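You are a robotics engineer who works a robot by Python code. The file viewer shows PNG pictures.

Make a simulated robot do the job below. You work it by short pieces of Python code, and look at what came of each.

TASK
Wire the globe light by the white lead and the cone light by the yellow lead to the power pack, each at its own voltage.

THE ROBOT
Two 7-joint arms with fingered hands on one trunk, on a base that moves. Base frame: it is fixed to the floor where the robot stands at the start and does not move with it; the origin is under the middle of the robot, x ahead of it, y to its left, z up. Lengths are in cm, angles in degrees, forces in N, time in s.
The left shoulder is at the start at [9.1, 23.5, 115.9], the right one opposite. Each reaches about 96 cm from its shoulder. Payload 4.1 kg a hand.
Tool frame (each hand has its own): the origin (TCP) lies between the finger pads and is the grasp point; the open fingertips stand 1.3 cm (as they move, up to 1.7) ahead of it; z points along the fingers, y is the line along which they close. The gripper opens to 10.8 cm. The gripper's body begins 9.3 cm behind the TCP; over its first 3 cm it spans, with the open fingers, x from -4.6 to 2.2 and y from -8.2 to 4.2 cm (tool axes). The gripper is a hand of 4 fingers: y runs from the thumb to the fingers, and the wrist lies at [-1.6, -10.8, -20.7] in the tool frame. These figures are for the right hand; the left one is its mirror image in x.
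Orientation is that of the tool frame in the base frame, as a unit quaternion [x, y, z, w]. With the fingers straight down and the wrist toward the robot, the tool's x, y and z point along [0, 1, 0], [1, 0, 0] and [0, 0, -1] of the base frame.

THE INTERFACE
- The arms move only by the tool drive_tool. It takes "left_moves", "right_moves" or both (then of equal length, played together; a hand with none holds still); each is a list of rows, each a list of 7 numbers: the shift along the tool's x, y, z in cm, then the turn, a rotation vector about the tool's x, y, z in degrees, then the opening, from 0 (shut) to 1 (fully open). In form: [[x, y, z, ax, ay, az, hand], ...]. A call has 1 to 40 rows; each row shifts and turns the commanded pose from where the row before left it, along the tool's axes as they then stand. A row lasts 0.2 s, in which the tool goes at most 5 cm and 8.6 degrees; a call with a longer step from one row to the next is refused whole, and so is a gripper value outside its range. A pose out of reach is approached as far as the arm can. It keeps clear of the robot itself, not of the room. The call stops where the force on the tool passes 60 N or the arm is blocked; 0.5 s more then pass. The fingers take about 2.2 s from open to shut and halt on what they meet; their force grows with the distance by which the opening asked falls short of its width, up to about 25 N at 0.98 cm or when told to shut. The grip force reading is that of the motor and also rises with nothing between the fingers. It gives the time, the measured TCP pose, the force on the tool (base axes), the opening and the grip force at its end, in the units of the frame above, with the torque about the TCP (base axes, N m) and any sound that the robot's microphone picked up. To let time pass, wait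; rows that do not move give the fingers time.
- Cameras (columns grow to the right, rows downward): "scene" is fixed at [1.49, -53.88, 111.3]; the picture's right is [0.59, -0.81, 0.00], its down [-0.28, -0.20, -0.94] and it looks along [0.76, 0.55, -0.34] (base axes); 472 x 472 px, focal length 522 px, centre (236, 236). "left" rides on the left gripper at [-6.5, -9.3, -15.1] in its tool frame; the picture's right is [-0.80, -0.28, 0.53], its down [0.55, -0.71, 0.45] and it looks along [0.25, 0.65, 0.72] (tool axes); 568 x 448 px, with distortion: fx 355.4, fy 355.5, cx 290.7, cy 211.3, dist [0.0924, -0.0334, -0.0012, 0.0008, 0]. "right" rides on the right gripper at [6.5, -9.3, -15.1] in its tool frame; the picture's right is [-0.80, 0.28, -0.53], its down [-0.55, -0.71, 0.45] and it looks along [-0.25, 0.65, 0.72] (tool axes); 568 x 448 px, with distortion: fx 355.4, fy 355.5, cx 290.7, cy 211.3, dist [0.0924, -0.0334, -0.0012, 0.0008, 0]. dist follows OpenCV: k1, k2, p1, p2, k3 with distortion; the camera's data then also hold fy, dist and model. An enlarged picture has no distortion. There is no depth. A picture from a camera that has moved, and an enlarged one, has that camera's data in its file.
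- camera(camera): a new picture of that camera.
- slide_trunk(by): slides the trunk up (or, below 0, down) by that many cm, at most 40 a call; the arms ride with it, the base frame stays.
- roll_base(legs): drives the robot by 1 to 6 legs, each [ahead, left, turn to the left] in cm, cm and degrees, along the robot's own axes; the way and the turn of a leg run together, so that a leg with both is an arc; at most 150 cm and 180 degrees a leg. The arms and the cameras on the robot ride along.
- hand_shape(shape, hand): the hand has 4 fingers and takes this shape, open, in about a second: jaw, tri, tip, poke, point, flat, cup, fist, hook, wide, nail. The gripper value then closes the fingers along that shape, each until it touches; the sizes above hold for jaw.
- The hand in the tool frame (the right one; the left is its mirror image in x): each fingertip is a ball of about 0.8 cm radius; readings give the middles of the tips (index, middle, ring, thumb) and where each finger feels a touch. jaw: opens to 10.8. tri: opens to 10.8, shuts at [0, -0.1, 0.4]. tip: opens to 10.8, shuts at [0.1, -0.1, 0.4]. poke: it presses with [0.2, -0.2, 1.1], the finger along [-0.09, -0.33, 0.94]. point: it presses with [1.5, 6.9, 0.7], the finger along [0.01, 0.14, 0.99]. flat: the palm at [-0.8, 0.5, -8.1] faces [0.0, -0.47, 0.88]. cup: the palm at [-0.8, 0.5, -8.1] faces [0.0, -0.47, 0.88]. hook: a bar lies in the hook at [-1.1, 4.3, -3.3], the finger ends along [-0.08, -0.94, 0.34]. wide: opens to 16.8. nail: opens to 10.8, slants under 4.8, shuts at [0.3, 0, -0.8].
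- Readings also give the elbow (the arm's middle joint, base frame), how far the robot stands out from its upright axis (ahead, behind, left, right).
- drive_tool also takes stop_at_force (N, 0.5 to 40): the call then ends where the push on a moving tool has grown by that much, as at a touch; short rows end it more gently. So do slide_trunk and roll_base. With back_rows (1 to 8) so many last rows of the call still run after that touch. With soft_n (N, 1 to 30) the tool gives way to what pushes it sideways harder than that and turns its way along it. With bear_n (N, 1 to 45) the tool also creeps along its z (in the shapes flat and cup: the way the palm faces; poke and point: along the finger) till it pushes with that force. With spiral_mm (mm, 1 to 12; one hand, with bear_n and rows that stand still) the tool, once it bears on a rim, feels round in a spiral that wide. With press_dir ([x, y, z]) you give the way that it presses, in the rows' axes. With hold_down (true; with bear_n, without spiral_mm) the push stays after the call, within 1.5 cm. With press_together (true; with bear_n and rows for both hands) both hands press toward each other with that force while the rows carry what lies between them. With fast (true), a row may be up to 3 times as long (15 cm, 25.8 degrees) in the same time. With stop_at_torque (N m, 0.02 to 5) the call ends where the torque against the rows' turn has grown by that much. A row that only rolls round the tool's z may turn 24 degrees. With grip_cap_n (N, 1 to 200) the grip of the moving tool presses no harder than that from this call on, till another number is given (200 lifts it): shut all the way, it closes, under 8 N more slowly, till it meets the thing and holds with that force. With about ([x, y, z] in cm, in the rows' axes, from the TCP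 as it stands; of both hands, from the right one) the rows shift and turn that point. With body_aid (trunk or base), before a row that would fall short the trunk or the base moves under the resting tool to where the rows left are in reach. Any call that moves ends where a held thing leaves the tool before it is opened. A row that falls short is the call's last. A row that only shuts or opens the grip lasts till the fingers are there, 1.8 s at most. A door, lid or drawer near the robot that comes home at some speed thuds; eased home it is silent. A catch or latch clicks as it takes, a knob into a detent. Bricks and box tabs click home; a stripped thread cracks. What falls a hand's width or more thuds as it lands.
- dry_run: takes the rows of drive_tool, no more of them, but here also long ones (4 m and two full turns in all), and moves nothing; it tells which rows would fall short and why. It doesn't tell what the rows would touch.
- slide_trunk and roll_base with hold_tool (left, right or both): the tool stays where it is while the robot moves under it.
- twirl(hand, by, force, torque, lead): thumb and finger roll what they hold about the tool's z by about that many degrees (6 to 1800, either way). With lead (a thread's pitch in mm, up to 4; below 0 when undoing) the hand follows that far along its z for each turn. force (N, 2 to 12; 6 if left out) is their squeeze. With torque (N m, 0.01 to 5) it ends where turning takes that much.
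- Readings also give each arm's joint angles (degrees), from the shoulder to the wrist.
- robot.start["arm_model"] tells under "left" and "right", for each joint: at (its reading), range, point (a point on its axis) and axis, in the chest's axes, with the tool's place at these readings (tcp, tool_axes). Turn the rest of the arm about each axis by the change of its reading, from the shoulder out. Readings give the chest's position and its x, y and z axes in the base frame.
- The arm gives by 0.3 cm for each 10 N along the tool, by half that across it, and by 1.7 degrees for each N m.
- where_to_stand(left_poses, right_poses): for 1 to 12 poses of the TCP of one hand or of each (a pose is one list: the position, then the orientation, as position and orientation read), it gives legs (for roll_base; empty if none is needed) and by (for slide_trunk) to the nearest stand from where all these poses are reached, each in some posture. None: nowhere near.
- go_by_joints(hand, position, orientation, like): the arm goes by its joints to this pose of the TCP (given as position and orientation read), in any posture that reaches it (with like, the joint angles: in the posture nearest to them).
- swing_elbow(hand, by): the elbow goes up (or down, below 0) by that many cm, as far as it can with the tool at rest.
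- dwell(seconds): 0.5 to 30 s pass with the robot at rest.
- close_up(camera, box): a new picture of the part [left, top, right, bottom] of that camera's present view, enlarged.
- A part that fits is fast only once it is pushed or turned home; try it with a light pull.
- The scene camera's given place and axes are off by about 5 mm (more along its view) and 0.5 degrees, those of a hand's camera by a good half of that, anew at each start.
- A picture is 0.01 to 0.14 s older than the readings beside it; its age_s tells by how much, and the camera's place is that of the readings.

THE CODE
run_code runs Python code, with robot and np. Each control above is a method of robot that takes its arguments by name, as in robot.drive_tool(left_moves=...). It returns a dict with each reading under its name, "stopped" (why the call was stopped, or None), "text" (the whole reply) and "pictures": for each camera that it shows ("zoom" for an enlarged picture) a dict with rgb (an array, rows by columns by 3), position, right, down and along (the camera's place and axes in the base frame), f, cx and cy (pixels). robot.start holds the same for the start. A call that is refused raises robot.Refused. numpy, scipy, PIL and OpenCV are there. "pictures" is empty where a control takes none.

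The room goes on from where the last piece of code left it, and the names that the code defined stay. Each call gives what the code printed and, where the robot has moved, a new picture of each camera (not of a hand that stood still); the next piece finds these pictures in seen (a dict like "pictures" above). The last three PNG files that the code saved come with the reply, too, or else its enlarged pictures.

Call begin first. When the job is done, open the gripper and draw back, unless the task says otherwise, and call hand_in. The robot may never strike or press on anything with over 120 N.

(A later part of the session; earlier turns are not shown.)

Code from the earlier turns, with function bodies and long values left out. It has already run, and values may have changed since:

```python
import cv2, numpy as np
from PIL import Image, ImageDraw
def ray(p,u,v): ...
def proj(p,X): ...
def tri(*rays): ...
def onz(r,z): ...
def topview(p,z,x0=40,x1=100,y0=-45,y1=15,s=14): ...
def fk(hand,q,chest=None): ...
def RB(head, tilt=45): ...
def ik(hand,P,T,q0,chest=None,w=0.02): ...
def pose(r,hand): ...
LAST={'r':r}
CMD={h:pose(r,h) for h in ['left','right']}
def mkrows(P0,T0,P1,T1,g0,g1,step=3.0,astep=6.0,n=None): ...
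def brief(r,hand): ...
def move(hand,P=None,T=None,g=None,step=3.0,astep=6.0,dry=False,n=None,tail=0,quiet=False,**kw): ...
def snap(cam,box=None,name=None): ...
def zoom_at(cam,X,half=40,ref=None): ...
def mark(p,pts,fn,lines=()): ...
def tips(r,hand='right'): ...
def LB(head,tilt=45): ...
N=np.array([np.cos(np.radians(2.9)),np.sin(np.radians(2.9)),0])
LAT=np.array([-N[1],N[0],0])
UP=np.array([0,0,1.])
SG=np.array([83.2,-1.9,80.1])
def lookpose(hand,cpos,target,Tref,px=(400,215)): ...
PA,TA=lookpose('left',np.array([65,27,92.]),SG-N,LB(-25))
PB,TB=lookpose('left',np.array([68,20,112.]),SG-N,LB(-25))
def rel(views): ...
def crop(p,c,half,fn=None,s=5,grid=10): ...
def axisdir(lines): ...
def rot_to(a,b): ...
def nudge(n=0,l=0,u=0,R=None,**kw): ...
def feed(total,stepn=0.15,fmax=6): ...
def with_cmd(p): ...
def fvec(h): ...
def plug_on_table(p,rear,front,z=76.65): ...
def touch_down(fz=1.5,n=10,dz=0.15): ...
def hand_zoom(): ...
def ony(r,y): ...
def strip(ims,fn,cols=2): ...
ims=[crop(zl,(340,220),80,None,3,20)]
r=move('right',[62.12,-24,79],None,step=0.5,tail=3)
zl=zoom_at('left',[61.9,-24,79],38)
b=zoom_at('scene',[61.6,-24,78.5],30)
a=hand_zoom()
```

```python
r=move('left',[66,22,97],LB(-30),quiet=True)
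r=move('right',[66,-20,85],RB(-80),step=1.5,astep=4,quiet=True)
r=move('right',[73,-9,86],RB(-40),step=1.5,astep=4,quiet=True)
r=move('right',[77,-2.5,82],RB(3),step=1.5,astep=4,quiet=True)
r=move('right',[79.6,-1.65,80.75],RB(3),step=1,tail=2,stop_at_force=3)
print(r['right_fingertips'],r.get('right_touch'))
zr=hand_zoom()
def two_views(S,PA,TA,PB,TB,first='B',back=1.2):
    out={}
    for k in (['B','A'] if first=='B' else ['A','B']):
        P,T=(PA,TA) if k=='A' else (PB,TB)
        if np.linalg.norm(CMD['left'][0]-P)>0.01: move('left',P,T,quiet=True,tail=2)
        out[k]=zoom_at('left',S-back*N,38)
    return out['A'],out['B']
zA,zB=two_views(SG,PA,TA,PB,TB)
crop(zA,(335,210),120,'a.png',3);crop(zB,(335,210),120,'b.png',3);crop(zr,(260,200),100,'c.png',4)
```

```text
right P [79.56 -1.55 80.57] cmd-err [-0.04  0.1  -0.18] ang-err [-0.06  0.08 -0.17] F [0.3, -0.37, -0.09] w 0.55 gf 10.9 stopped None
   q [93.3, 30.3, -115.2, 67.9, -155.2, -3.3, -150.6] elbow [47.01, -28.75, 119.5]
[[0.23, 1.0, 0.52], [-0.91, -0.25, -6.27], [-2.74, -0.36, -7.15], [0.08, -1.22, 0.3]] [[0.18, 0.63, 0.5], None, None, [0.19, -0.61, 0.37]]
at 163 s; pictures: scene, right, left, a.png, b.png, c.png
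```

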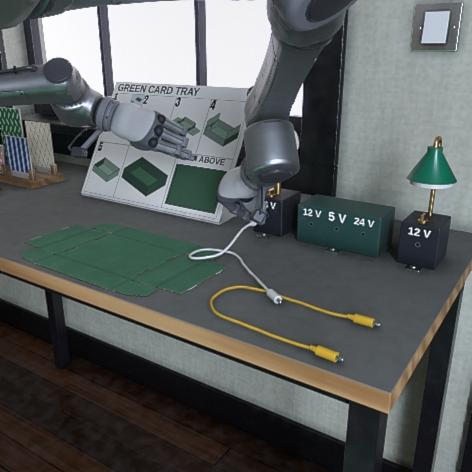

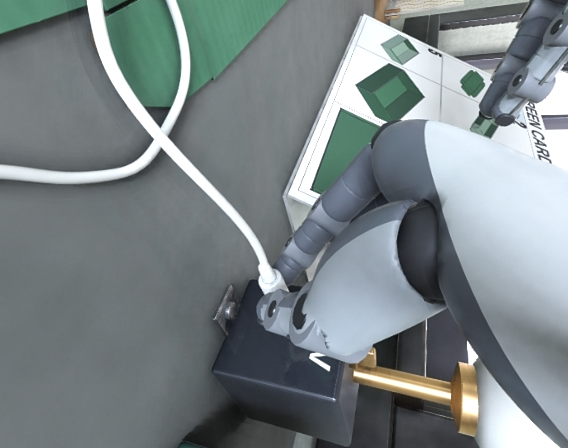

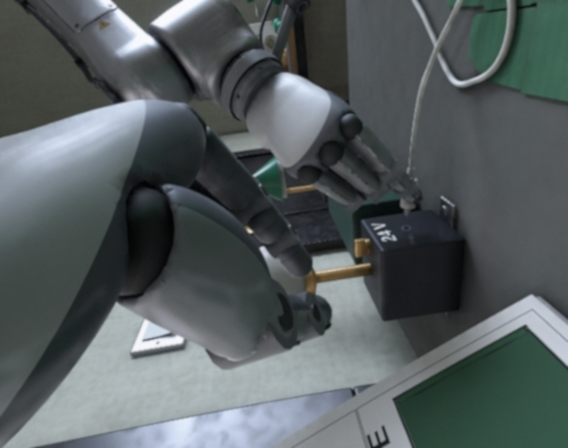

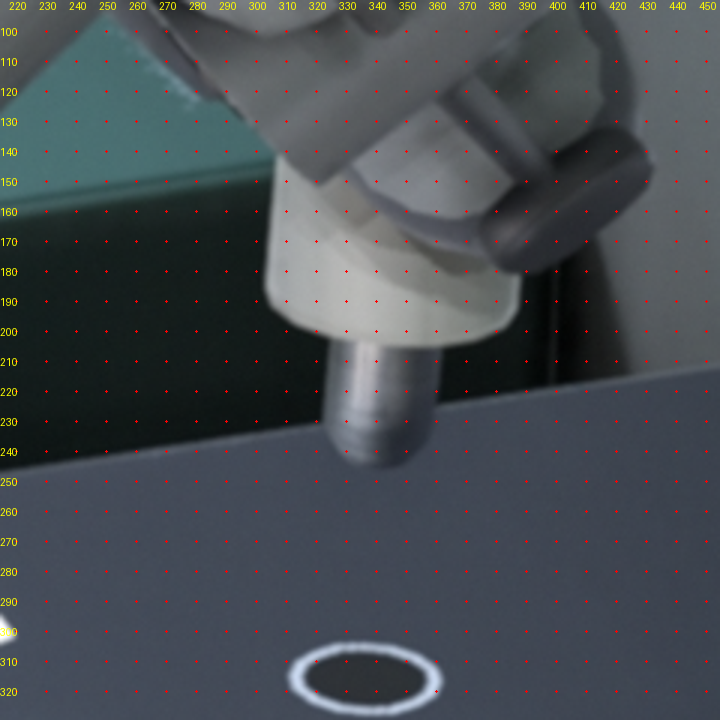

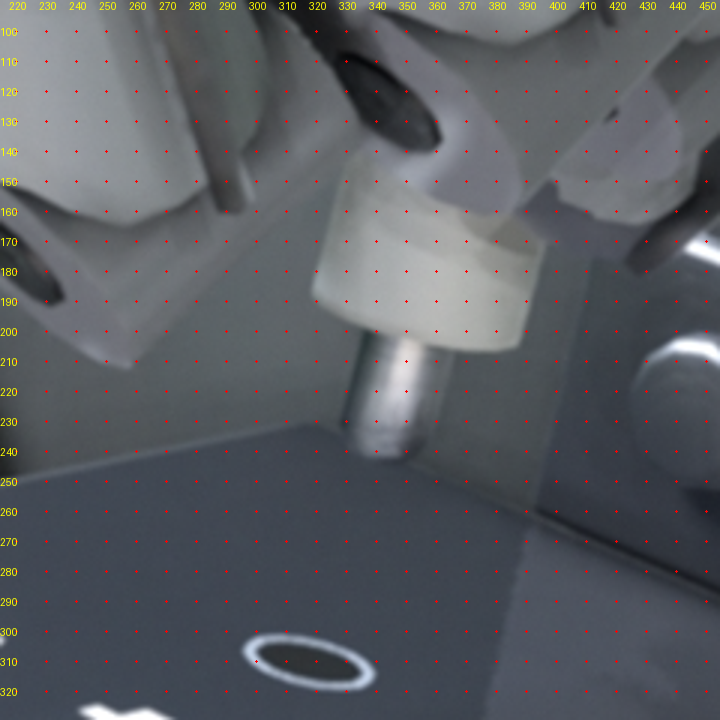

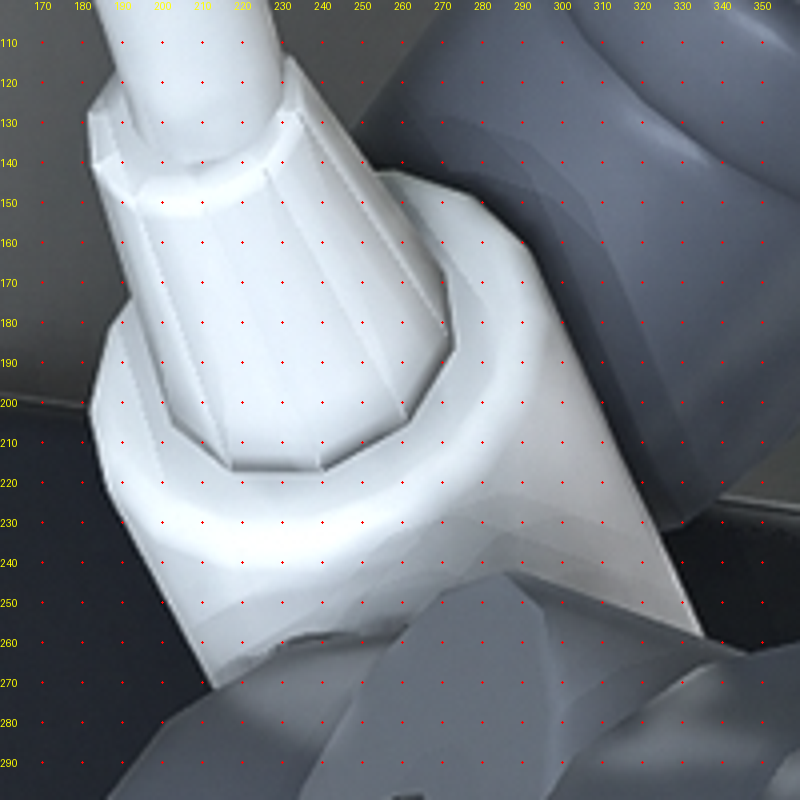

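```python
d=rel([(zA,(340.5,227.5),(336.3,315.7)),(zB,(343,227),(317.5,310))])
dd=axisdir([(zr,(186,221),(213,271)),(zr,(292,163),(335,258)),(zA,(307,141),(303,186)),(zB,(329,148),(318.5,186)),(zB,(396.5,169),(387,204))])
```

```text
tip [81.82 -1.15 79.54] [0.04, 0.04] hole [83.57 -1.26 79.48] [0.08, 0.08]  hole-tip N,LAT,UP [ 1.75 -0.2  -0.05]
  plane normal [ 0.08 -0.68 -0.73] angle of N out of plane 2.8
  plane normal [ 0.08 -0.6  -0.79] angle of N out of plane 3.0
  plane normal [-0.04 -0.4   0.92] angle of N out of plane -3.6
  plane normal [-0.01 -0.83  0.56] angle of N out of plane -2.8
  plane normal [ 0.01 -0.84  0.54] angle of N out of plane -1.8
dir [1.   0.05 0.07] yaw 2.774391686796204 pitch 3.918936640786726 res px [ 0.05 -0.01  0.07 -0.3   0.24]
at 163 s; pictures: none, as the robot has not moved
```

```python
TIPB=np.array([-1.55,-0.05,1.77])
r=nudge(1.15,-0.2,-0.05,rot_to(dd,N),stop_at_force=3)
zA,zB=two_views(SG,PA,TA,PB,TB,first='A',back=0.6)
crop(zA,(335,240),70,'a.png',5);crop(zB,(335,240),70,'b.png',5)
```

```text
right P [80.82 -1.77 80.84] cmd-err [ 0.05  0.03 -0.02] ang-err [-0.3  -0.15 -0.05] F [-0.02, 0.3, -0.05] w 0.63 gf 11.0 stopped None
   q [97.9, 26.6, -123.2, 62.8, -153.6, -10.4, -142.3] elbow [47.13, -25.28, 120.72]
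at 167 s; pictures: scene, right, left, a.png, b.png
```

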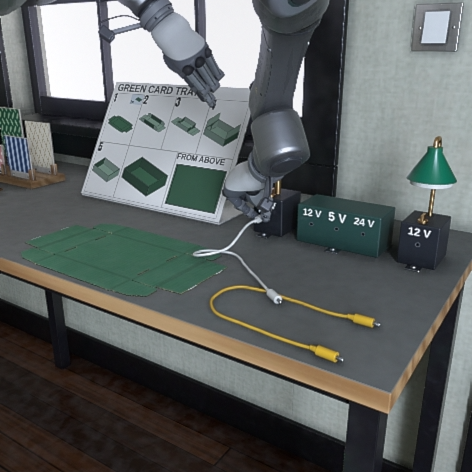

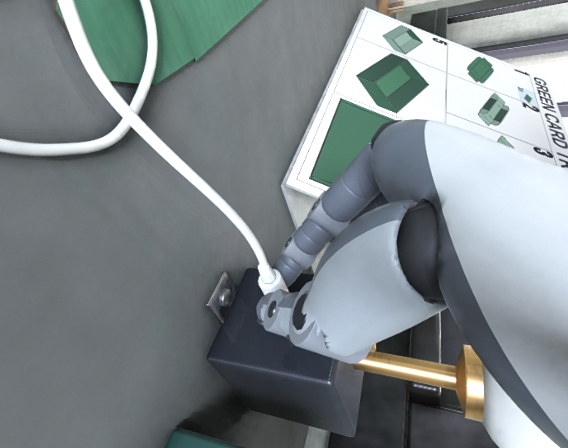

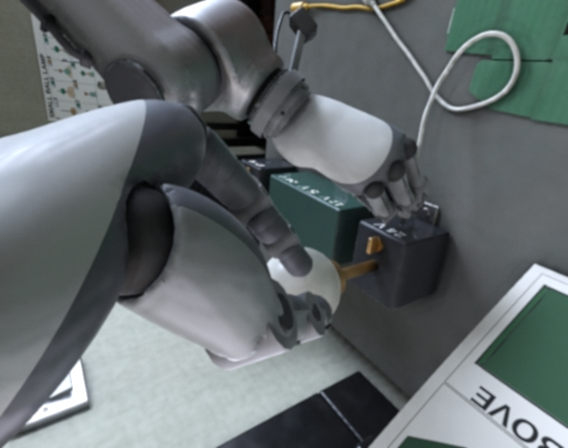

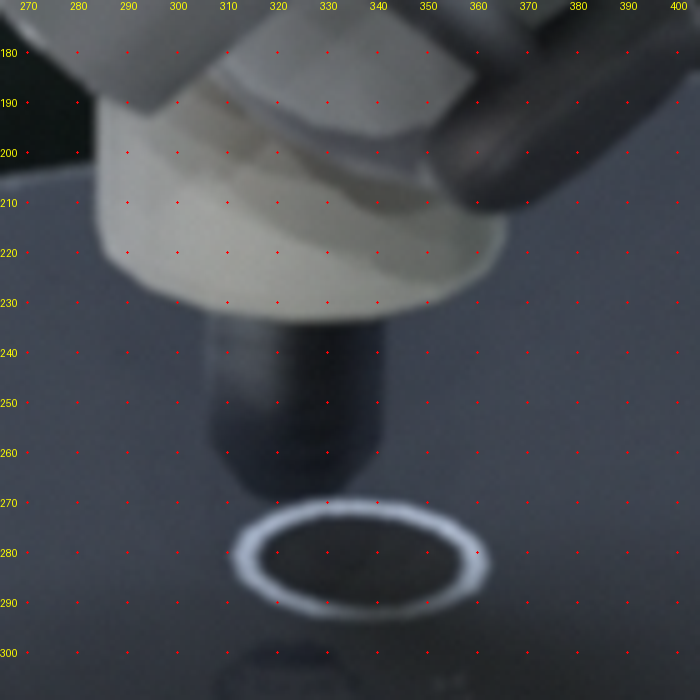

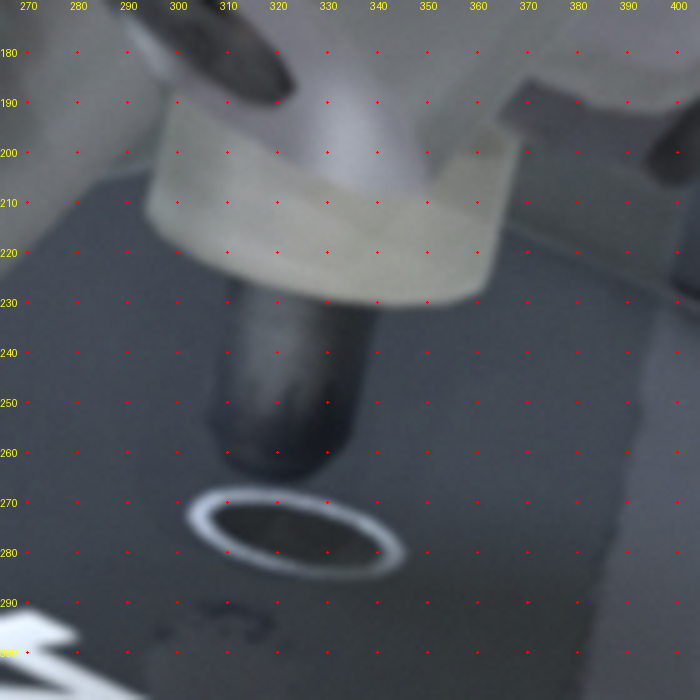

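```python
d=rel([(zA,(323.7,253),(336.8,281.2)),(zB,(320.8,251.5),(323.7,276))])
r=nudge(0.1,d@LAT,d@UP)
zA,zB=two_views(SG,PA,TA,PB,TB,first='B',back=0.6)
crop(zA,(335,240),70,'a.png',5);crop(zB,(335,240),70,'b.png',5)
```

```text
tip [82.96 -1.36 79.69] [0.01, 0.01] hole [83.49 -1.3  79.47] [0.01, 0.01]  hole-tip N,LAT,UP [ 0.54  0.03 -0.22]
right P [80.97 -1.77 80.74] cmd-err [ 0.1  -0.01  0.1 ] ang-err [-0.3  -0.15 -0.05] F [0.28, -0.3, -0.07] w 0.49 gf 11.0 stopped None
   q [97.4, 26.3, -123.0, 62.3, -153.7, -10.4, -142.4] elbow [47.32, -25.59, 120.82]
at 171 s; pictures: scene, left, a.png, b.png
```

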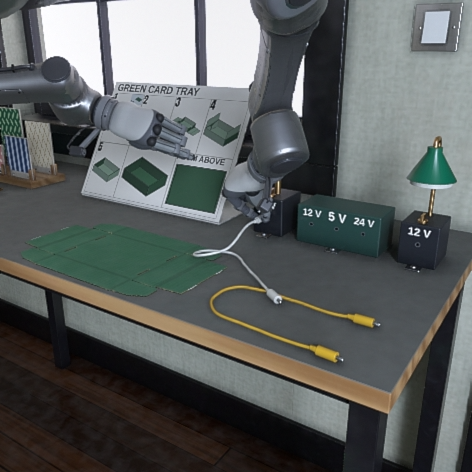

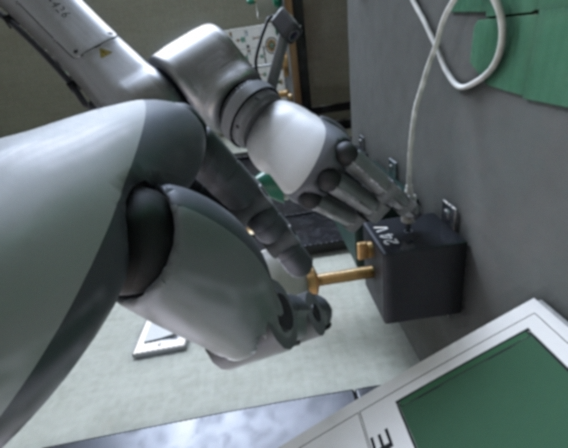

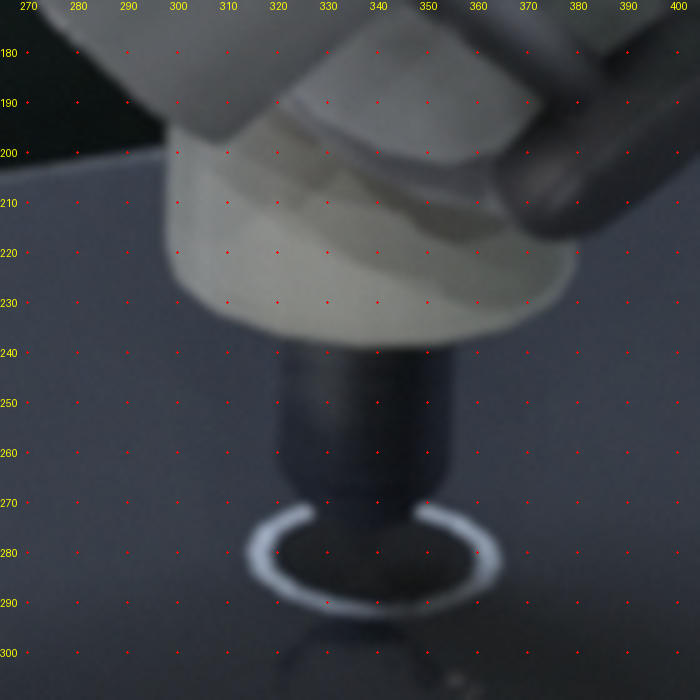

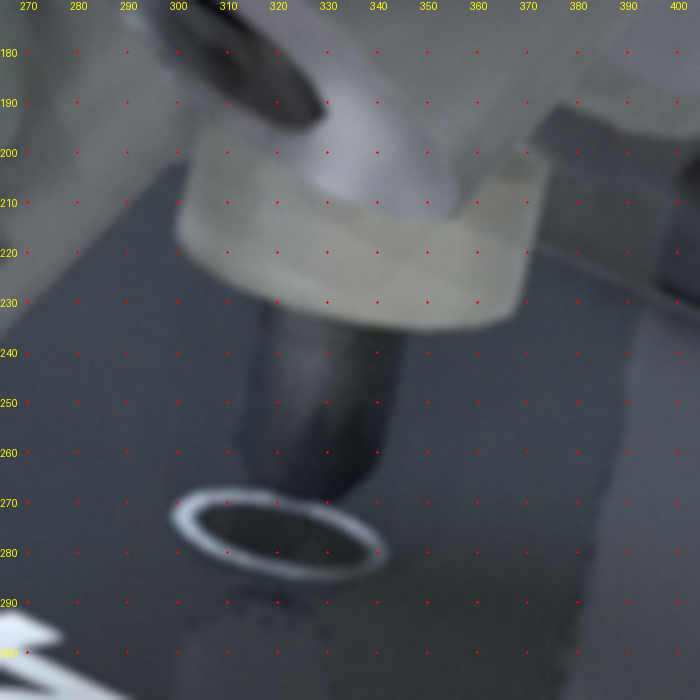

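```python
d=rel([(zA,(337.5,258),(339.5,280.6)),(zB,(326.8,256),(320.5,276.3))])
r=nudge(0.1,d@LAT,d@UP)
def feed(total,stepn=0.1,fmax=4,pic=None):
    s=0;ims=[]
    while s<total-1e-6:
        r=nudge(stepn,0,0,tail=3,quiet=True);s+=stepn
        F=np.array(r.get('right_mean force',r['right_force']))
        snd=[l for l in r['text'].split('\n') if 'sound' in l or 'hear' in l or 'click' in l]
        print(round(s,2),'F',np.array([F@N,F@LAT,F@UP]),'gf',r['right_gripper_force'],r.get('right_touch'),snd,r['stopped'])
        if -F@N>fmax or r['stopped'] or r['right_gripper_force']<2: break
    return r
r=feed(0.5,fmax=2.5)
zA2=zoom_at('left',SG-0.6*N,38);crop(zA2,(335,220),100,'a.png',4)
a=hand_zoom();Image.fromarray(a['rgb']).save('c.png')
```

```text
tip [83.   -1.29 79.5 ] [0.03, 0.03] hole [83.48 -1.36 79.42] [0.03, 0.03]  hole-tip N,LAT,UP [ 0.48 -0.09 -0.08]
right P [81.11 -1.74 80.47] cmd-err [ 0.13  0.11 -0.09] ang-err [-0.3  -0.15 -0.05] F [-0.23, 0.18, -0.15] w 0.56 gf 11.0 stopped None
   q [97.4, 26.3, -123.1, 62.0, -153.8, -10.6, -142.3] elbow [47.24, -25.45, 120.46]
0.1 F [ 0.27 -0.53 -0.04] gf 10.9 [[0.23, 0.61, 0.54], None, None, [0.18, -0.61, 0.36]] [] None
0.2 F [-0.34  0.28 -0.05] gf 11.1 [[0.17, 0.62, 0.49], None, None, [0.25, -0.65, 0.43]] [] None
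0.3 F [-1.45 -0.14  0.  ] gf 11.0 [[0.22, 0.67, 0.55], None, None, [0.23, -0.57, 0.3]] [] None
0.4 F [-2.19  0.23  0.15] gf 25.4 [[0.23, 0.64, 0.57], None, None, [0.19, -0.55, 0.43]] [] None
0.5 F [-2.95 -0.07  0.3 ] gf 24.9 [[0.32, 0.5, 0.54], None, None, [0.22, -0.52, 0.42]] [] None
at 179 s; pictures: scene, right, a.png, c.png
```

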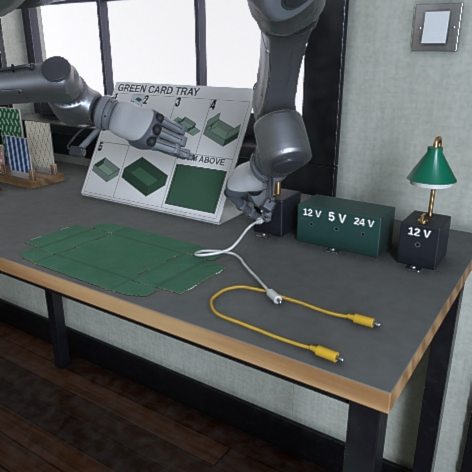

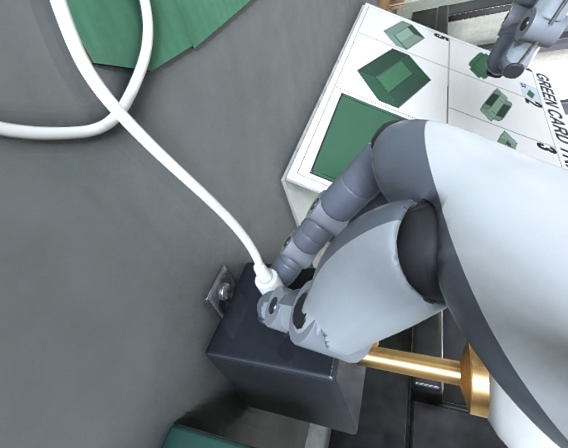

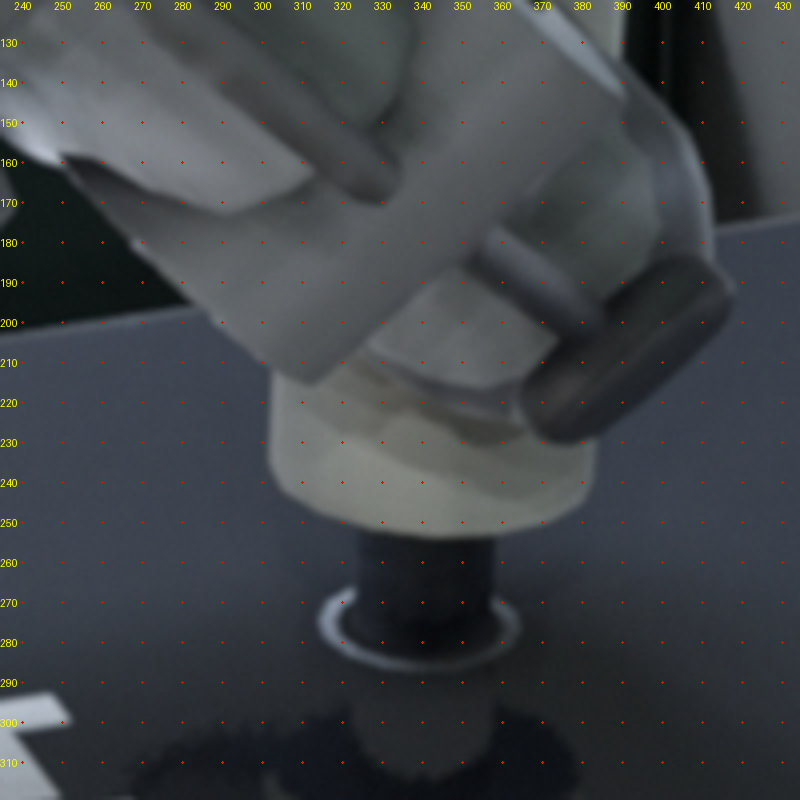

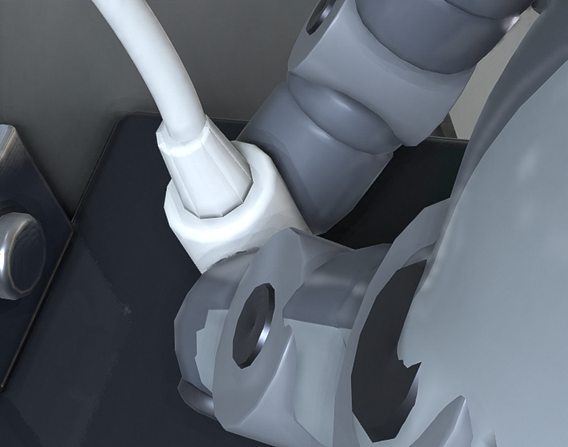

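```python
ims=[]
for k in range(2):
    r=feed(0.2,fmax=8)
    zA2=zoom_at('left',SG-0.6*N,38);ims.append(crop(zA2,(335,220),100,None,2,20))
    a=hand_zoom();ims.append(crop(a,(250,220),100,None,2,20))
strip(ims,'a.png')
```

```text
0.1 F [-4.13 -0.58  1.05] gf 25.4 [[0.32, 0.61, 0.49], None, None, [0.15, -0.59, 0.39]] [] None
0.2 F [-5.66 -0.58  0.62] gf 24.6 [[0.34, 0.58, 0.57], None, None, [0.21, -0.57, 0.34]] [] None
0.1 F [-6.75 -0.98  1.03] gf 25.1 [[0.26, 0.57, 0.48], None, None, [0.23, -0.58, 0.38]] [] None
0.2 F [-7.38 -1.14  0.75] gf 24.6 [[0.33, 0.54, 0.5], None, None, [0.21, -0.63, 0.44]] [] None
at 184 s; pictures: scene, a.png
```

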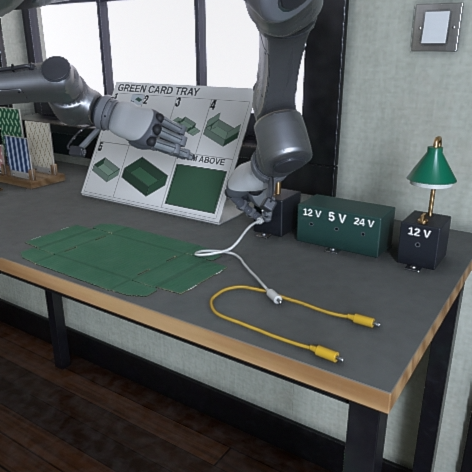

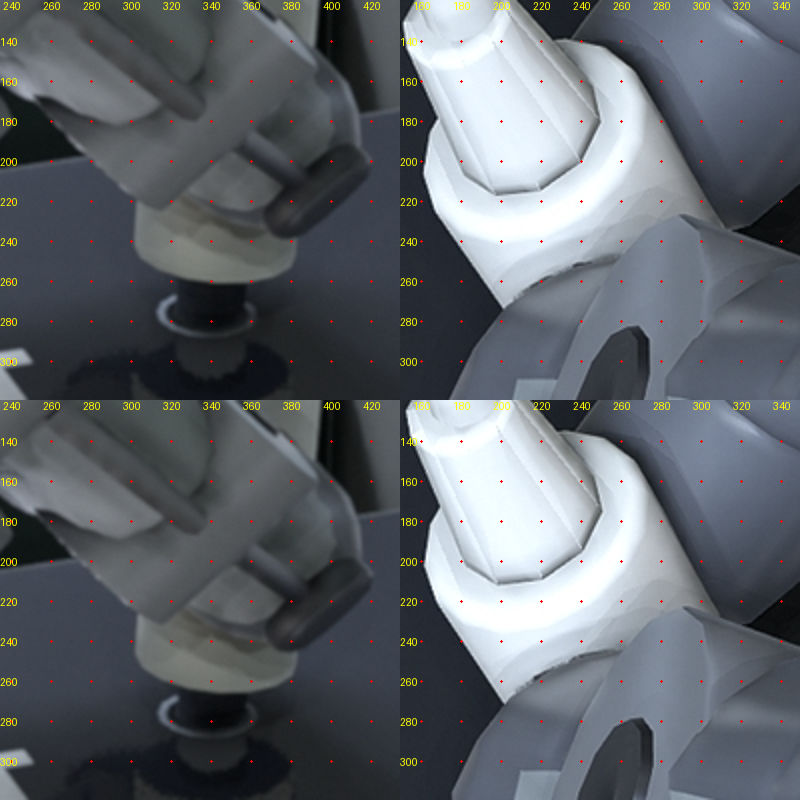

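```python
r=nudge(0,-0.05,0.03,quiet=True)
ims=[]
for k in range(2):
    r=feed(0.2,fmax=13)
    zA2=zoom_at('left',SG-0.6*N,38);ims.append(crop(zA2,(335,220),100,None,2,20))
    a=hand_zoom();ims.append(crop(a,(250,220),100,None,2,20))
strip(ims,'a.png');print(r['text'][-600:])
```

```text
0.1 F [-8.12 -0.83  0.97] gf 25.0 [[0.3, 0.65, 0.51], None, None, [0.21, -0.62, 0.42]] [] None
0.2 F [-9.25 -0.43  1.33] gf 24.9 [[0.24, 0.61, 0.5], None, None, [0.22, -0.5, 0.41]] [] None
0.1 F [-11.11  -1.2    1.3 ] gf 25.2 [[0.26, 0.59, 0.52], None, None, [0.22, -0.52, 0.38]] [] None
0.2 F [-12.28  -0.72   2.29] gf 25.2 [[0.29, 0.56, 0.55], None, None, [0.2, -0.57, 0.37]] [] None
_force: 25.2
right_shape: tip
right_fingertips: [[0.27, 0.81, 0.42], [-0.91, -0.25, -6.27], [-2.74, -0.36, -7.15], [0.09, -0.97, 0.21]]
right_touch: [[0.29, 0.56, 0.55], -, -, [0.2, -0.57, 0.37]]
right_joint angles: [97.3, 24.0, -125.8, 57.5, -150.9, -14.1, -142.7]
right_elbow: [47.27, -24.08, 119.94]
right joints allow a turn about the tool's z of: [50.0, -40.0]
trunk travel left (down, up): [-64.5, 29.5]
robot x, y, heading: [0.04, 0.25, 0.1]
stands out: [83.5, 28.9, 56.9, 32.2]
chest position: [0.35, 0.12, 114.05]
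chest axes: [[1.0, 0.0, -0.0033], [0.0, 1.0, -0.0009], [0.0033, 0.0009, 1.0]]
at 190 s; pictures: scene, a.png
```

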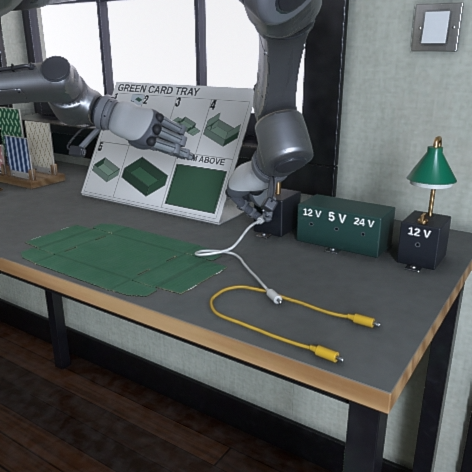

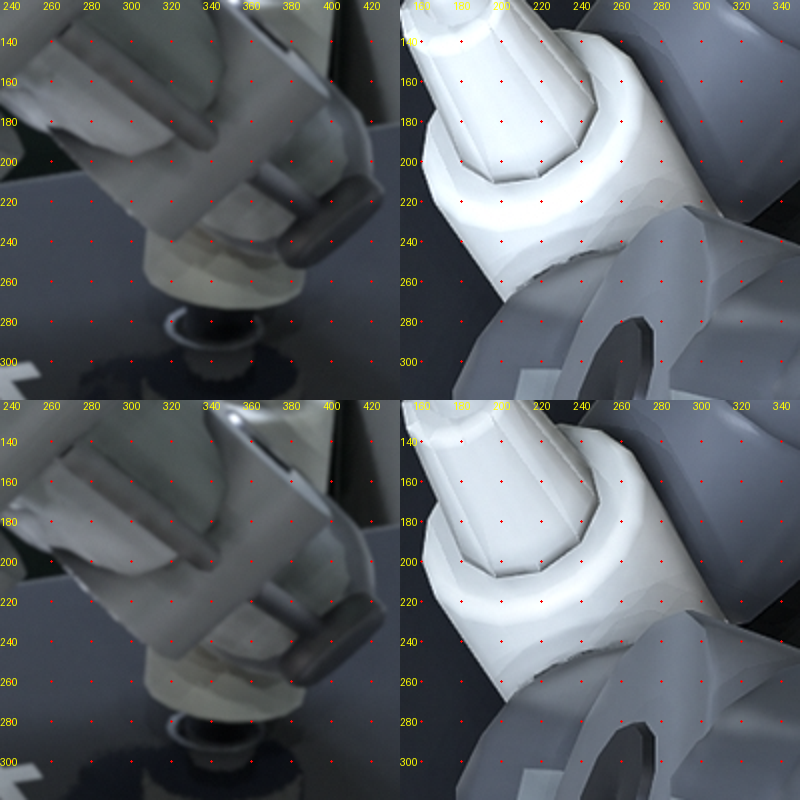

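```python
r=nudge(0,-0.02,0.1,tail=3)
ims=[]
for k in range(2):
    r=feed(0.2,fmax=18)
    zA2=zoom_at('left',SG-0.6*N,38);ims.append(crop(zA2,(335,220),100,None,2,20))
    a=hand_zoom();ims.append(crop(a,(250,220),100,None,2,20))
strip(ims,'a.png')
```

```text
right P [82.   -1.85 80.58] cmd-err [-0.28  0.   -0.11] ang-err [-0.34 -0.04  0.05] F [-11.89, -1.08, 1.2] w 0.58 gf 25.5 stopped None
   q [97.4, 24.0, -125.8, 57.5, -150.9, -14.0, -142.6] elbow [47.27, -24.08, 119.94]
0.1 F [-8.69  0.1   0.87] gf 25.3 [[0.31, 0.56, 0.52], None, None, [0.18, -0.54, 0.44]] [] None
0.2 F [-8.93 -0.67  1.15] gf 24.9 [[0.25, 0.55, 0.52], None, None, [0.2, -0.62, 0.46]] ['heard: snap'] None
0.1 F [-8.85 -0.16  0.8 ] gf 24.9 [[0.28, 0.56, 0.49], None, None, [0.21, -0.51, 0.38]] [] None
0.2 F [-10.47  -0.61   1.41] gf 25.3 [[0.34, 0.56, 0.52], None, None, [0.24, -0.59, 0.39]] [] None
at 197 s; pictures: scene, right, a.png
```

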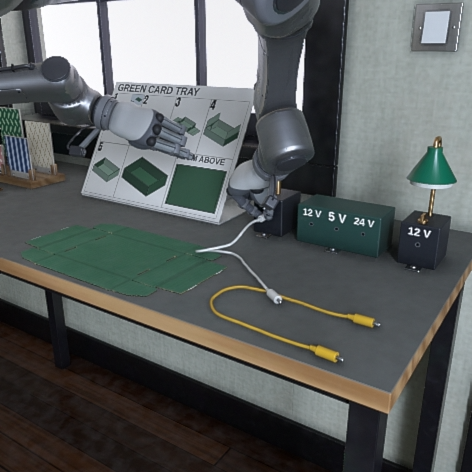

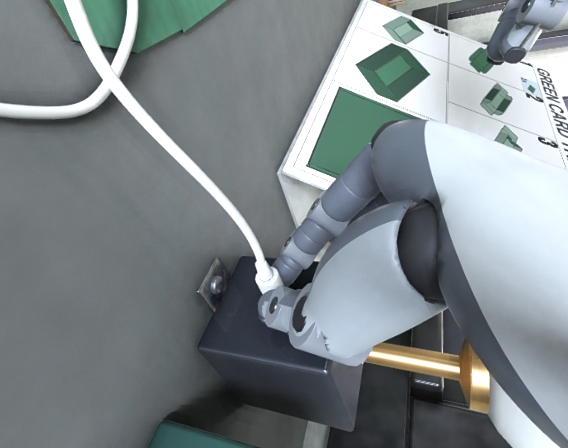

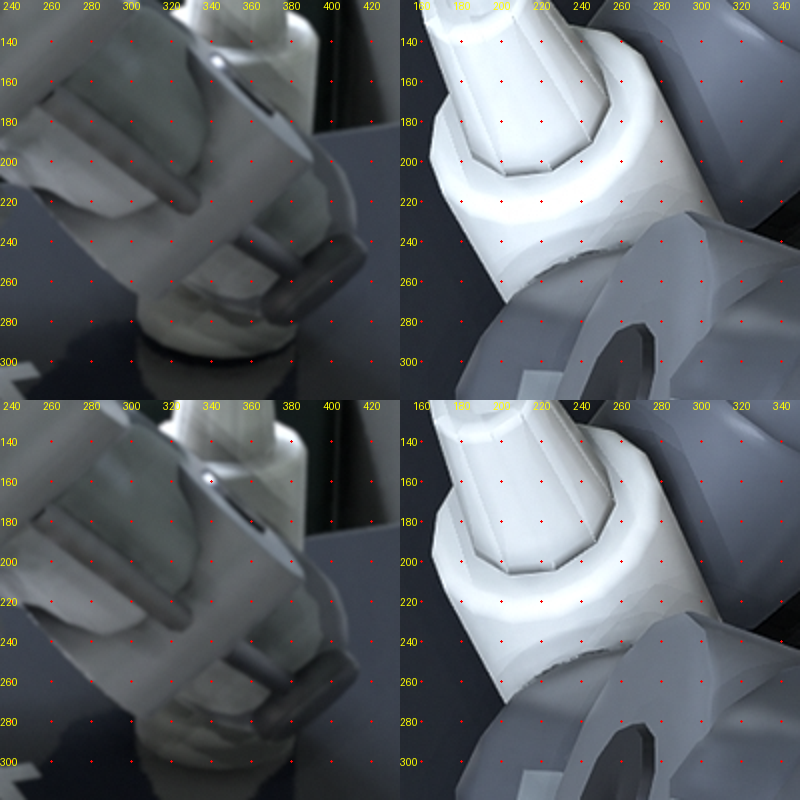

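```python
def Fv(r):
    F=np.array(r.get('right_mean force',r['right_force']));return np.array([F@N,F@LAT,F@UP])
r=feed(0.2,fmax=14)
zA2=zoom_at('left',SG-0.6*N,38);ims=[crop(zA2,(335,220),100,None,2,20)]
def unload(pull=1.5):
    for i in range(16):
        F=Fv(LAST['r'])
        r=nudge(-0.25 if F[0]<-5 else -0.1,0,0,tail=3,quiet=True);F=Fv(r)
        print('back',F,r['right_gripper_force'],[l for l in r['text'].split('\n') if 'hear' in l])
        if F[0]>pull or r['stopped']: break
    return r
r=unload()
zA2=zoom_at('left',SG-0.6*N,38);ims.append(crop(zA2,(335,220),100,None,2,20))
strip(ims,'a.png')
```

```text
0.1 F [-15.06  -1.44   0.76] gf 25.2 [[0.32, 0.6, 0.46], None, None, [0.17, -0.63, 0.37]] [] None
back [-10.48  -0.77   0.48] 24.7 []
back [-3.02  1.92  0.23] 24.5 []
back [-1.39  2.65  0.61] 25.0 []
back [-0.5   2.22  0.18] 24.9 []
back [1.75 2.83 0.23] 24.6 []
at 205 s; pictures: scene, a.png
```

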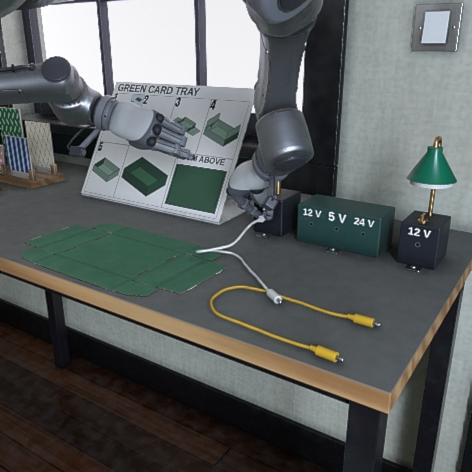

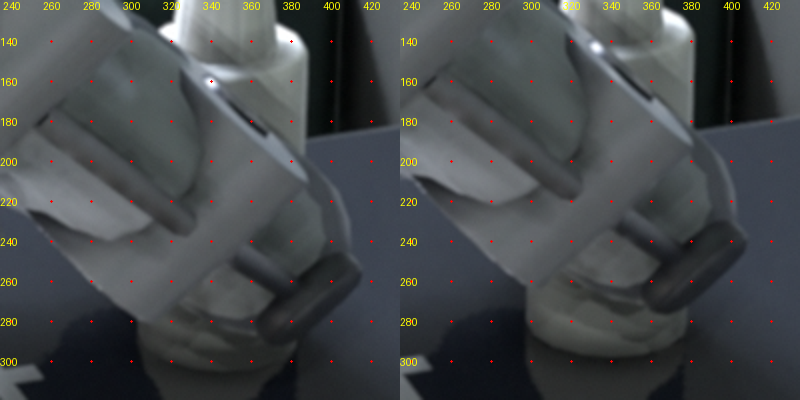

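```python
r=nudge(0.15,0.1,0,tail=2)
SEAT_G=CMD['right']
r=move('right',None,None,0.24,tail=3)
r=move('right',CMD['right'][0]+np.array([-1.5,0,3]),None,step=0.8,stop_at_force=4,quiet=True)
r=move('right',[72,-6,90],RB(-10),step=2,quiet=True)
zA2=zoom_at('left',SG-1.5*N,38)
r=move('left',[64,24,98],LB(-30),quiet=True)
r=move('right',[62,-19,90],RB(-115,30),step=2.5,astep=6)
p=snap('right');topview(with_cmd(p),76.5,x0=46,x1=90,y0=-38,y1=10,s=17).save('t1.png')
b=snap('scene',[170,180,330,340])
Image.fromarray(zA2['rgb']).save('a.png');Image.fromarray(b['rgb']).save('b.png')
```

```text
right P [82.14 -1.85 80.74] cmd-err [ 0.02 -0.09  0.05] ang-err [-0.23 -0.29  0.09] F [-2.13, 1.74, 0.53] w 0.52 gf 24.8 stopped None
   q [97.6, 24.0, -125.8, 57.3, -151.0, -14.1, -142.5] elbow [47.53, -24.29, 119.93]
right P [82.24 -1.79 80.68] cmd-err [ 0.12 -0.03 -0.01] ang-err [-0.23 -0.29  0.09] F [-1.08, 0.24, 0.14] w 2.38 gf 0.0 stopped None
   q [97.6, 24.1, -125.8, 57.4, -151.0, -13.9, -142.6] elbow [47.53, -24.29, 119.93]
right P [ 61.94 -18.95  89.93] cmd-err [-0.06  0.05 -0.07] ang-err [ 0.03  0.06 -0.3 ] F [0.6, 0.2, -0.1] w 2.38 gf 0.1 stopped None
   q [94.5, 41.8, -94.2, 92.3, -116.2, 100.0, -95.9] elbow [45.45, -34.97, 122.48]
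at 217 s; pictures: scene, right, left, t1.png, a.png, b.png
```

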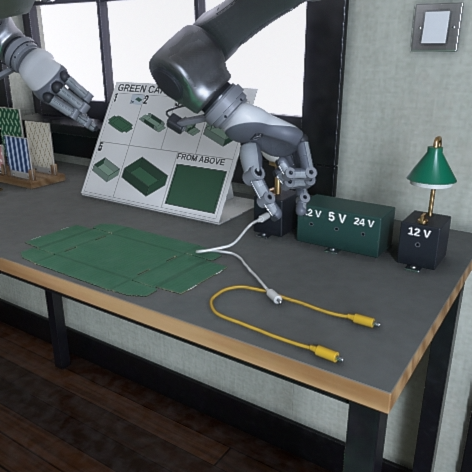

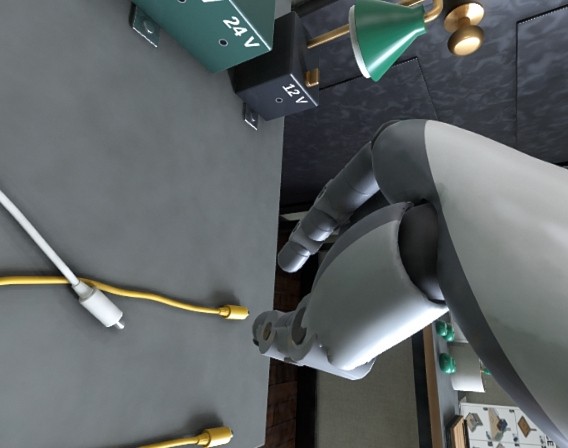

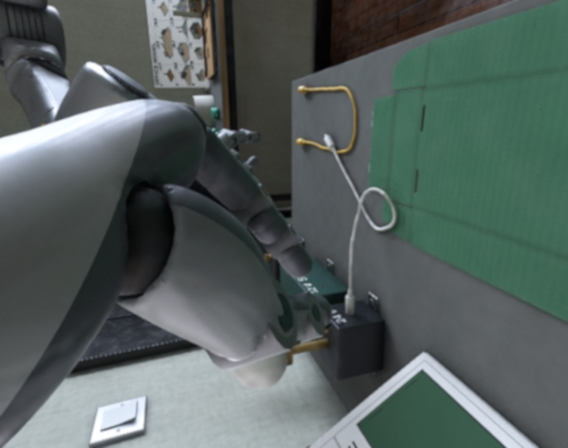

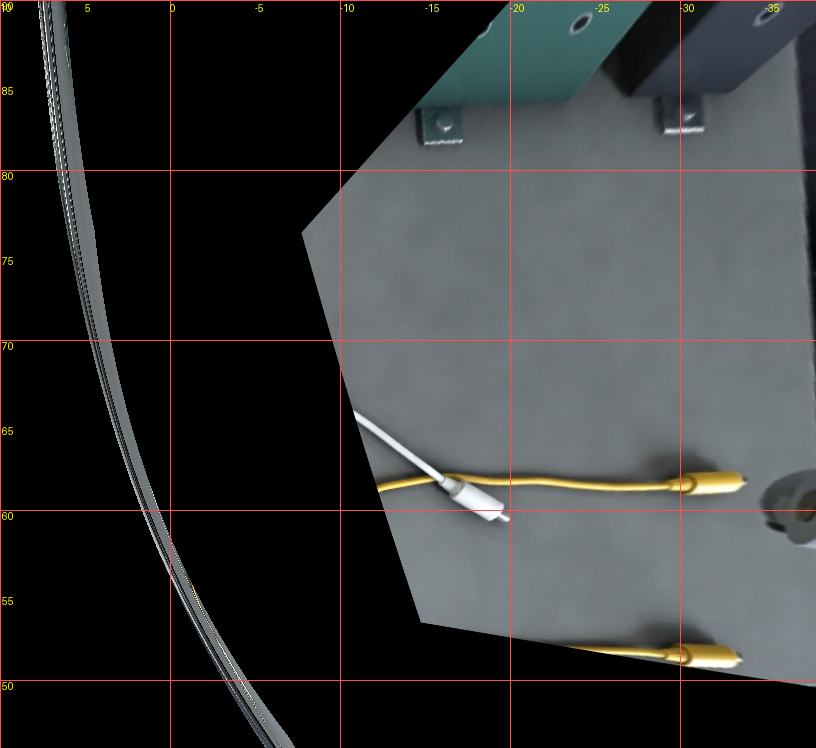

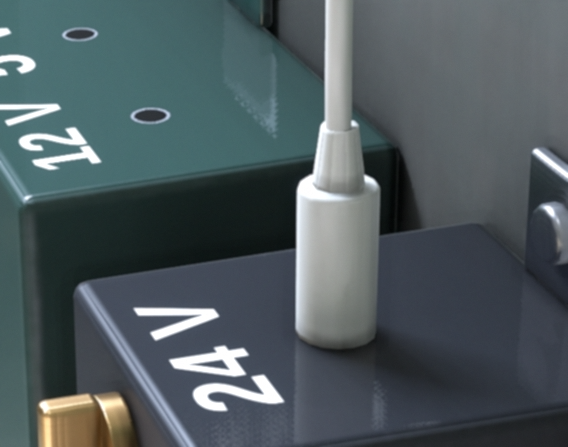

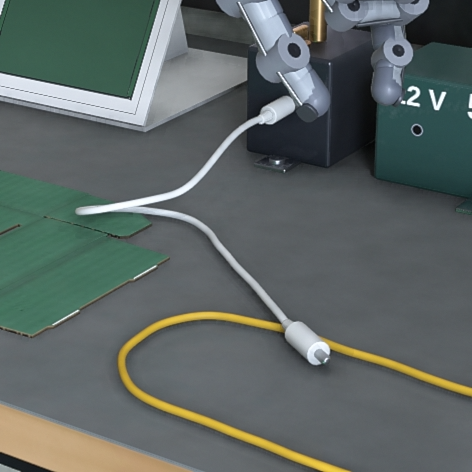

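```python
r=move('right',[60.8,-17.7,80],RB(-125),0.25,step=1.5,stop_at_force=4)
a=zoom_at('right',[60.5,-18,77.8],70);Image.fromarray(a['rgb']).save('a.png')
b=zoom_at('scene',[60.5,-18,78],30);Image.fromarray(b['rgb']).save('b.png')
```

```text
right P [ 60.85 -17.86  79.92] cmd-err [ 0.05 -0.16 -0.08] ang-err [-0.09  0.04 -0.03] F [-0.2, -0.3, 0.8] w 2.8 gf 0.1 stopped None
   q [89.8, 23.6, -107.0, 70.2, -110.3, 103.1, -95.2] elbow [47.81, -24.92, 115.71]
at 223 s; pictures: scene, right, a.png, b.png
```

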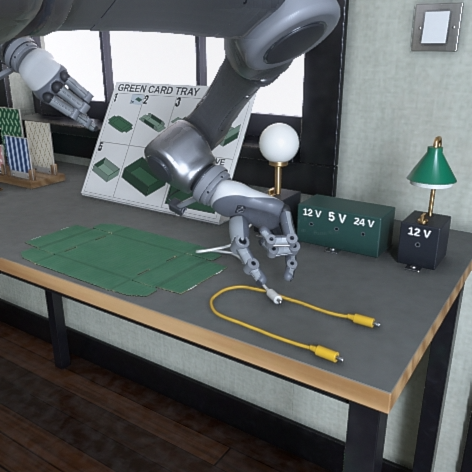

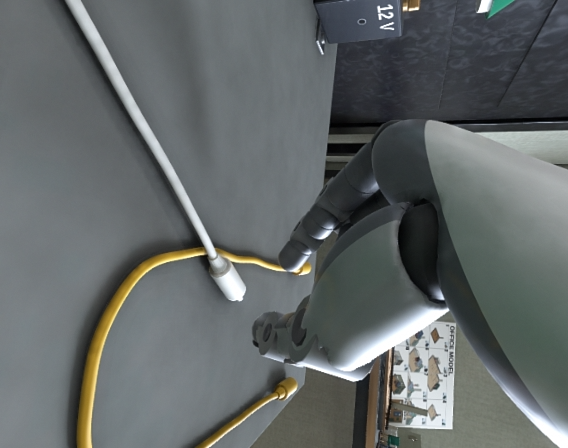

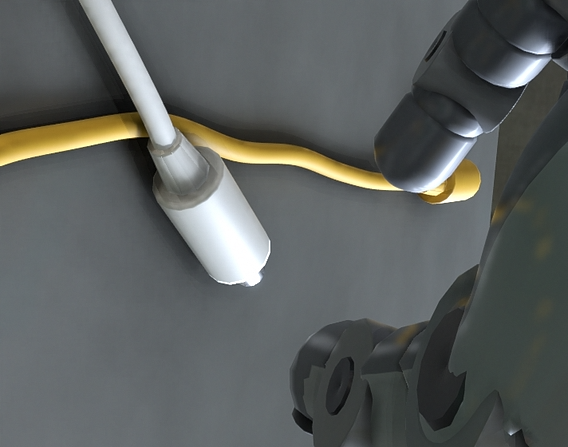

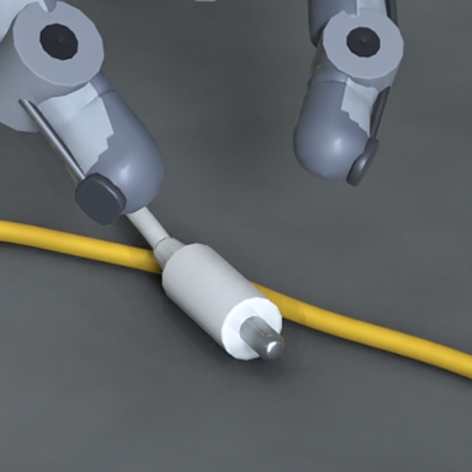

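```python
c,h=plug_on_table(a,(188,179),(240,257))
for u in [(100,129),(180,126),(240,151),(290,154),(350,175)]: print(onz(ray(with_cmd(a),*u),76.22))
f=fvec(h);l=np.cross(UP,f)
P=c-0.46*f;P[2]=77.62
r=move('right',[P[0],P[1],79],RB(h),0.25,step=1,quiet=True)
r=move('right',P,RB(h),0.25,step=0.5,stop_at_force=2.5)
r=move('right',P-3.2*l,None,step=0.3,stop_at_force=3)
r=move('right',P-2.6*l+[0,0,2.4],None,step=0.6)
a=zoom_at('right',c-2.5*l+[0,0,1],70);Image.fromarray(a['rgb']).save('a.png')
b=zoom_at('scene',c-2.5*l+[0,0,1],30);Image.fromarray(b['rgb']).save('b.png')
```

```text
rear [ 61.19 -16.58  76.65] front [ 59.85 -18.84  76.65] len 2.625565183125145 heading -120.52656315426024
[ 61.82 -14.55  76.22]
[ 62.02 -16.82  76.22]
[ 61.71 -19.09  76.22]
[ 61.75 -21.29  76.22]
[ 61.42 -24.69  76.22]
right P [ 60.79 -17.29  77.48] cmd-err [ 0.04  0.03 -0.14] ang-err [-0.03 -0.09 -0.14] F [0.4, -0.5, 0.0] w 2.8 gf 0.0 stopped None
   q [88.3, 21.9, -108.4, 70.5, -113.0, 100.3, -95.3] elbow [47.61, -23.89, 113.93]
right P [ 58.23 -15.64  77.59] cmd-err [ 0.23  0.05 -0.03] ang-err [ 0.06 -0.04 -0.18] F [-0.5, 0.4, 1.3] w 2.59 gf 0.0 stopped None
   q [88.7, 21.1, -107.9, 74.5, -111.7, 102.6, -91.2] elbow [47.77, -23.59, 114.38]
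right P [ 58.63 -15.92  80.01] cmd-err [ 0.12  0.08 -0.01] ang-err [ 0.06 -0.04 -0.18] F [0.5, 0.0, 0.2] w 2.59 gf 0.1 stopped None
   q [93.0, 21.9, -110.9, 76.1, -107.4, 100.9, -91.2] elbow [47.71, -23.11, 117.06]
at 229 s; pictures: scene, right, a.png, b.png
```

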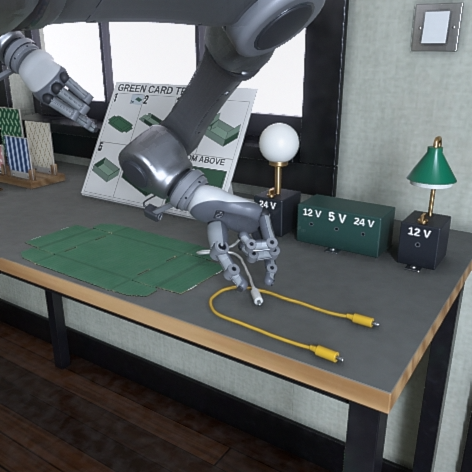

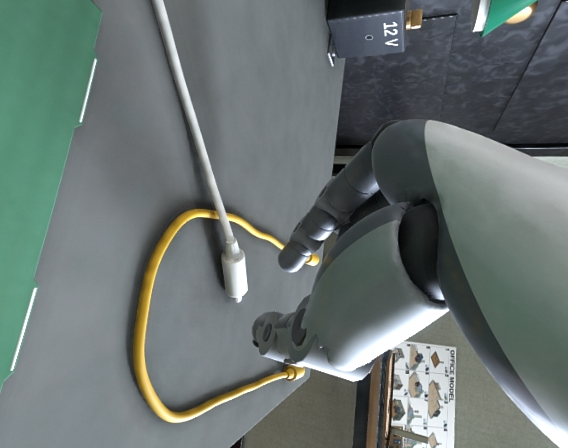

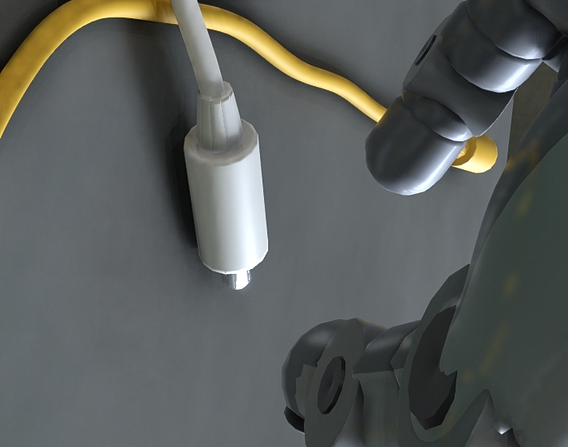

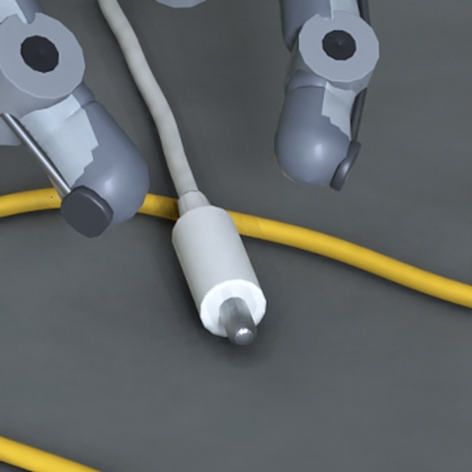

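```python
c,h=plug_on_table(a,(221,141),(234,248))
f=fvec(h);P=c-0.46*f;P[2]=79.6
move('right',P,RB(h),dry=True)
r=move('right',P,RB(h),0.24,step=1,astep=4)
a=zoom_at('right',c+[0,0,1],60);Image.fromarray(a['rgb']).save('a.png')
b=zoom_at('scene',c+[0,0,1],30);Image.fromarray(b['rgb']).save('b.png')
```

```text
rear [ 59.6  -16.03  76.65] front [ 57.82 -17.26  76.65] len 2.1645447840426026 heading -145.35959885725723
every row is in reach
right fingertips at the last pose, as now bent (base frame): [[60.1, -18.3, 79.2], [61.4, -14.4, 83.7], [60.6, -14.4, 85.6], [57.7, -14.7, 79.3]]
right P [ 59.24 -16.27  79.48] cmd-err [ 0.16  0.11 -0.12] ang-err [ 0.03 -0.07 -0.27] F [0.6, 0.1, -0.2] w 2.58 gf 0.1 stopped None
   q [91.4, 18.6, -114.5, 56.7, -91.4, 105.6, -88.3] elbow [47.15, -21.44, 114.54]
at 231 s; pictures: scene, right, a.png, b.png
```

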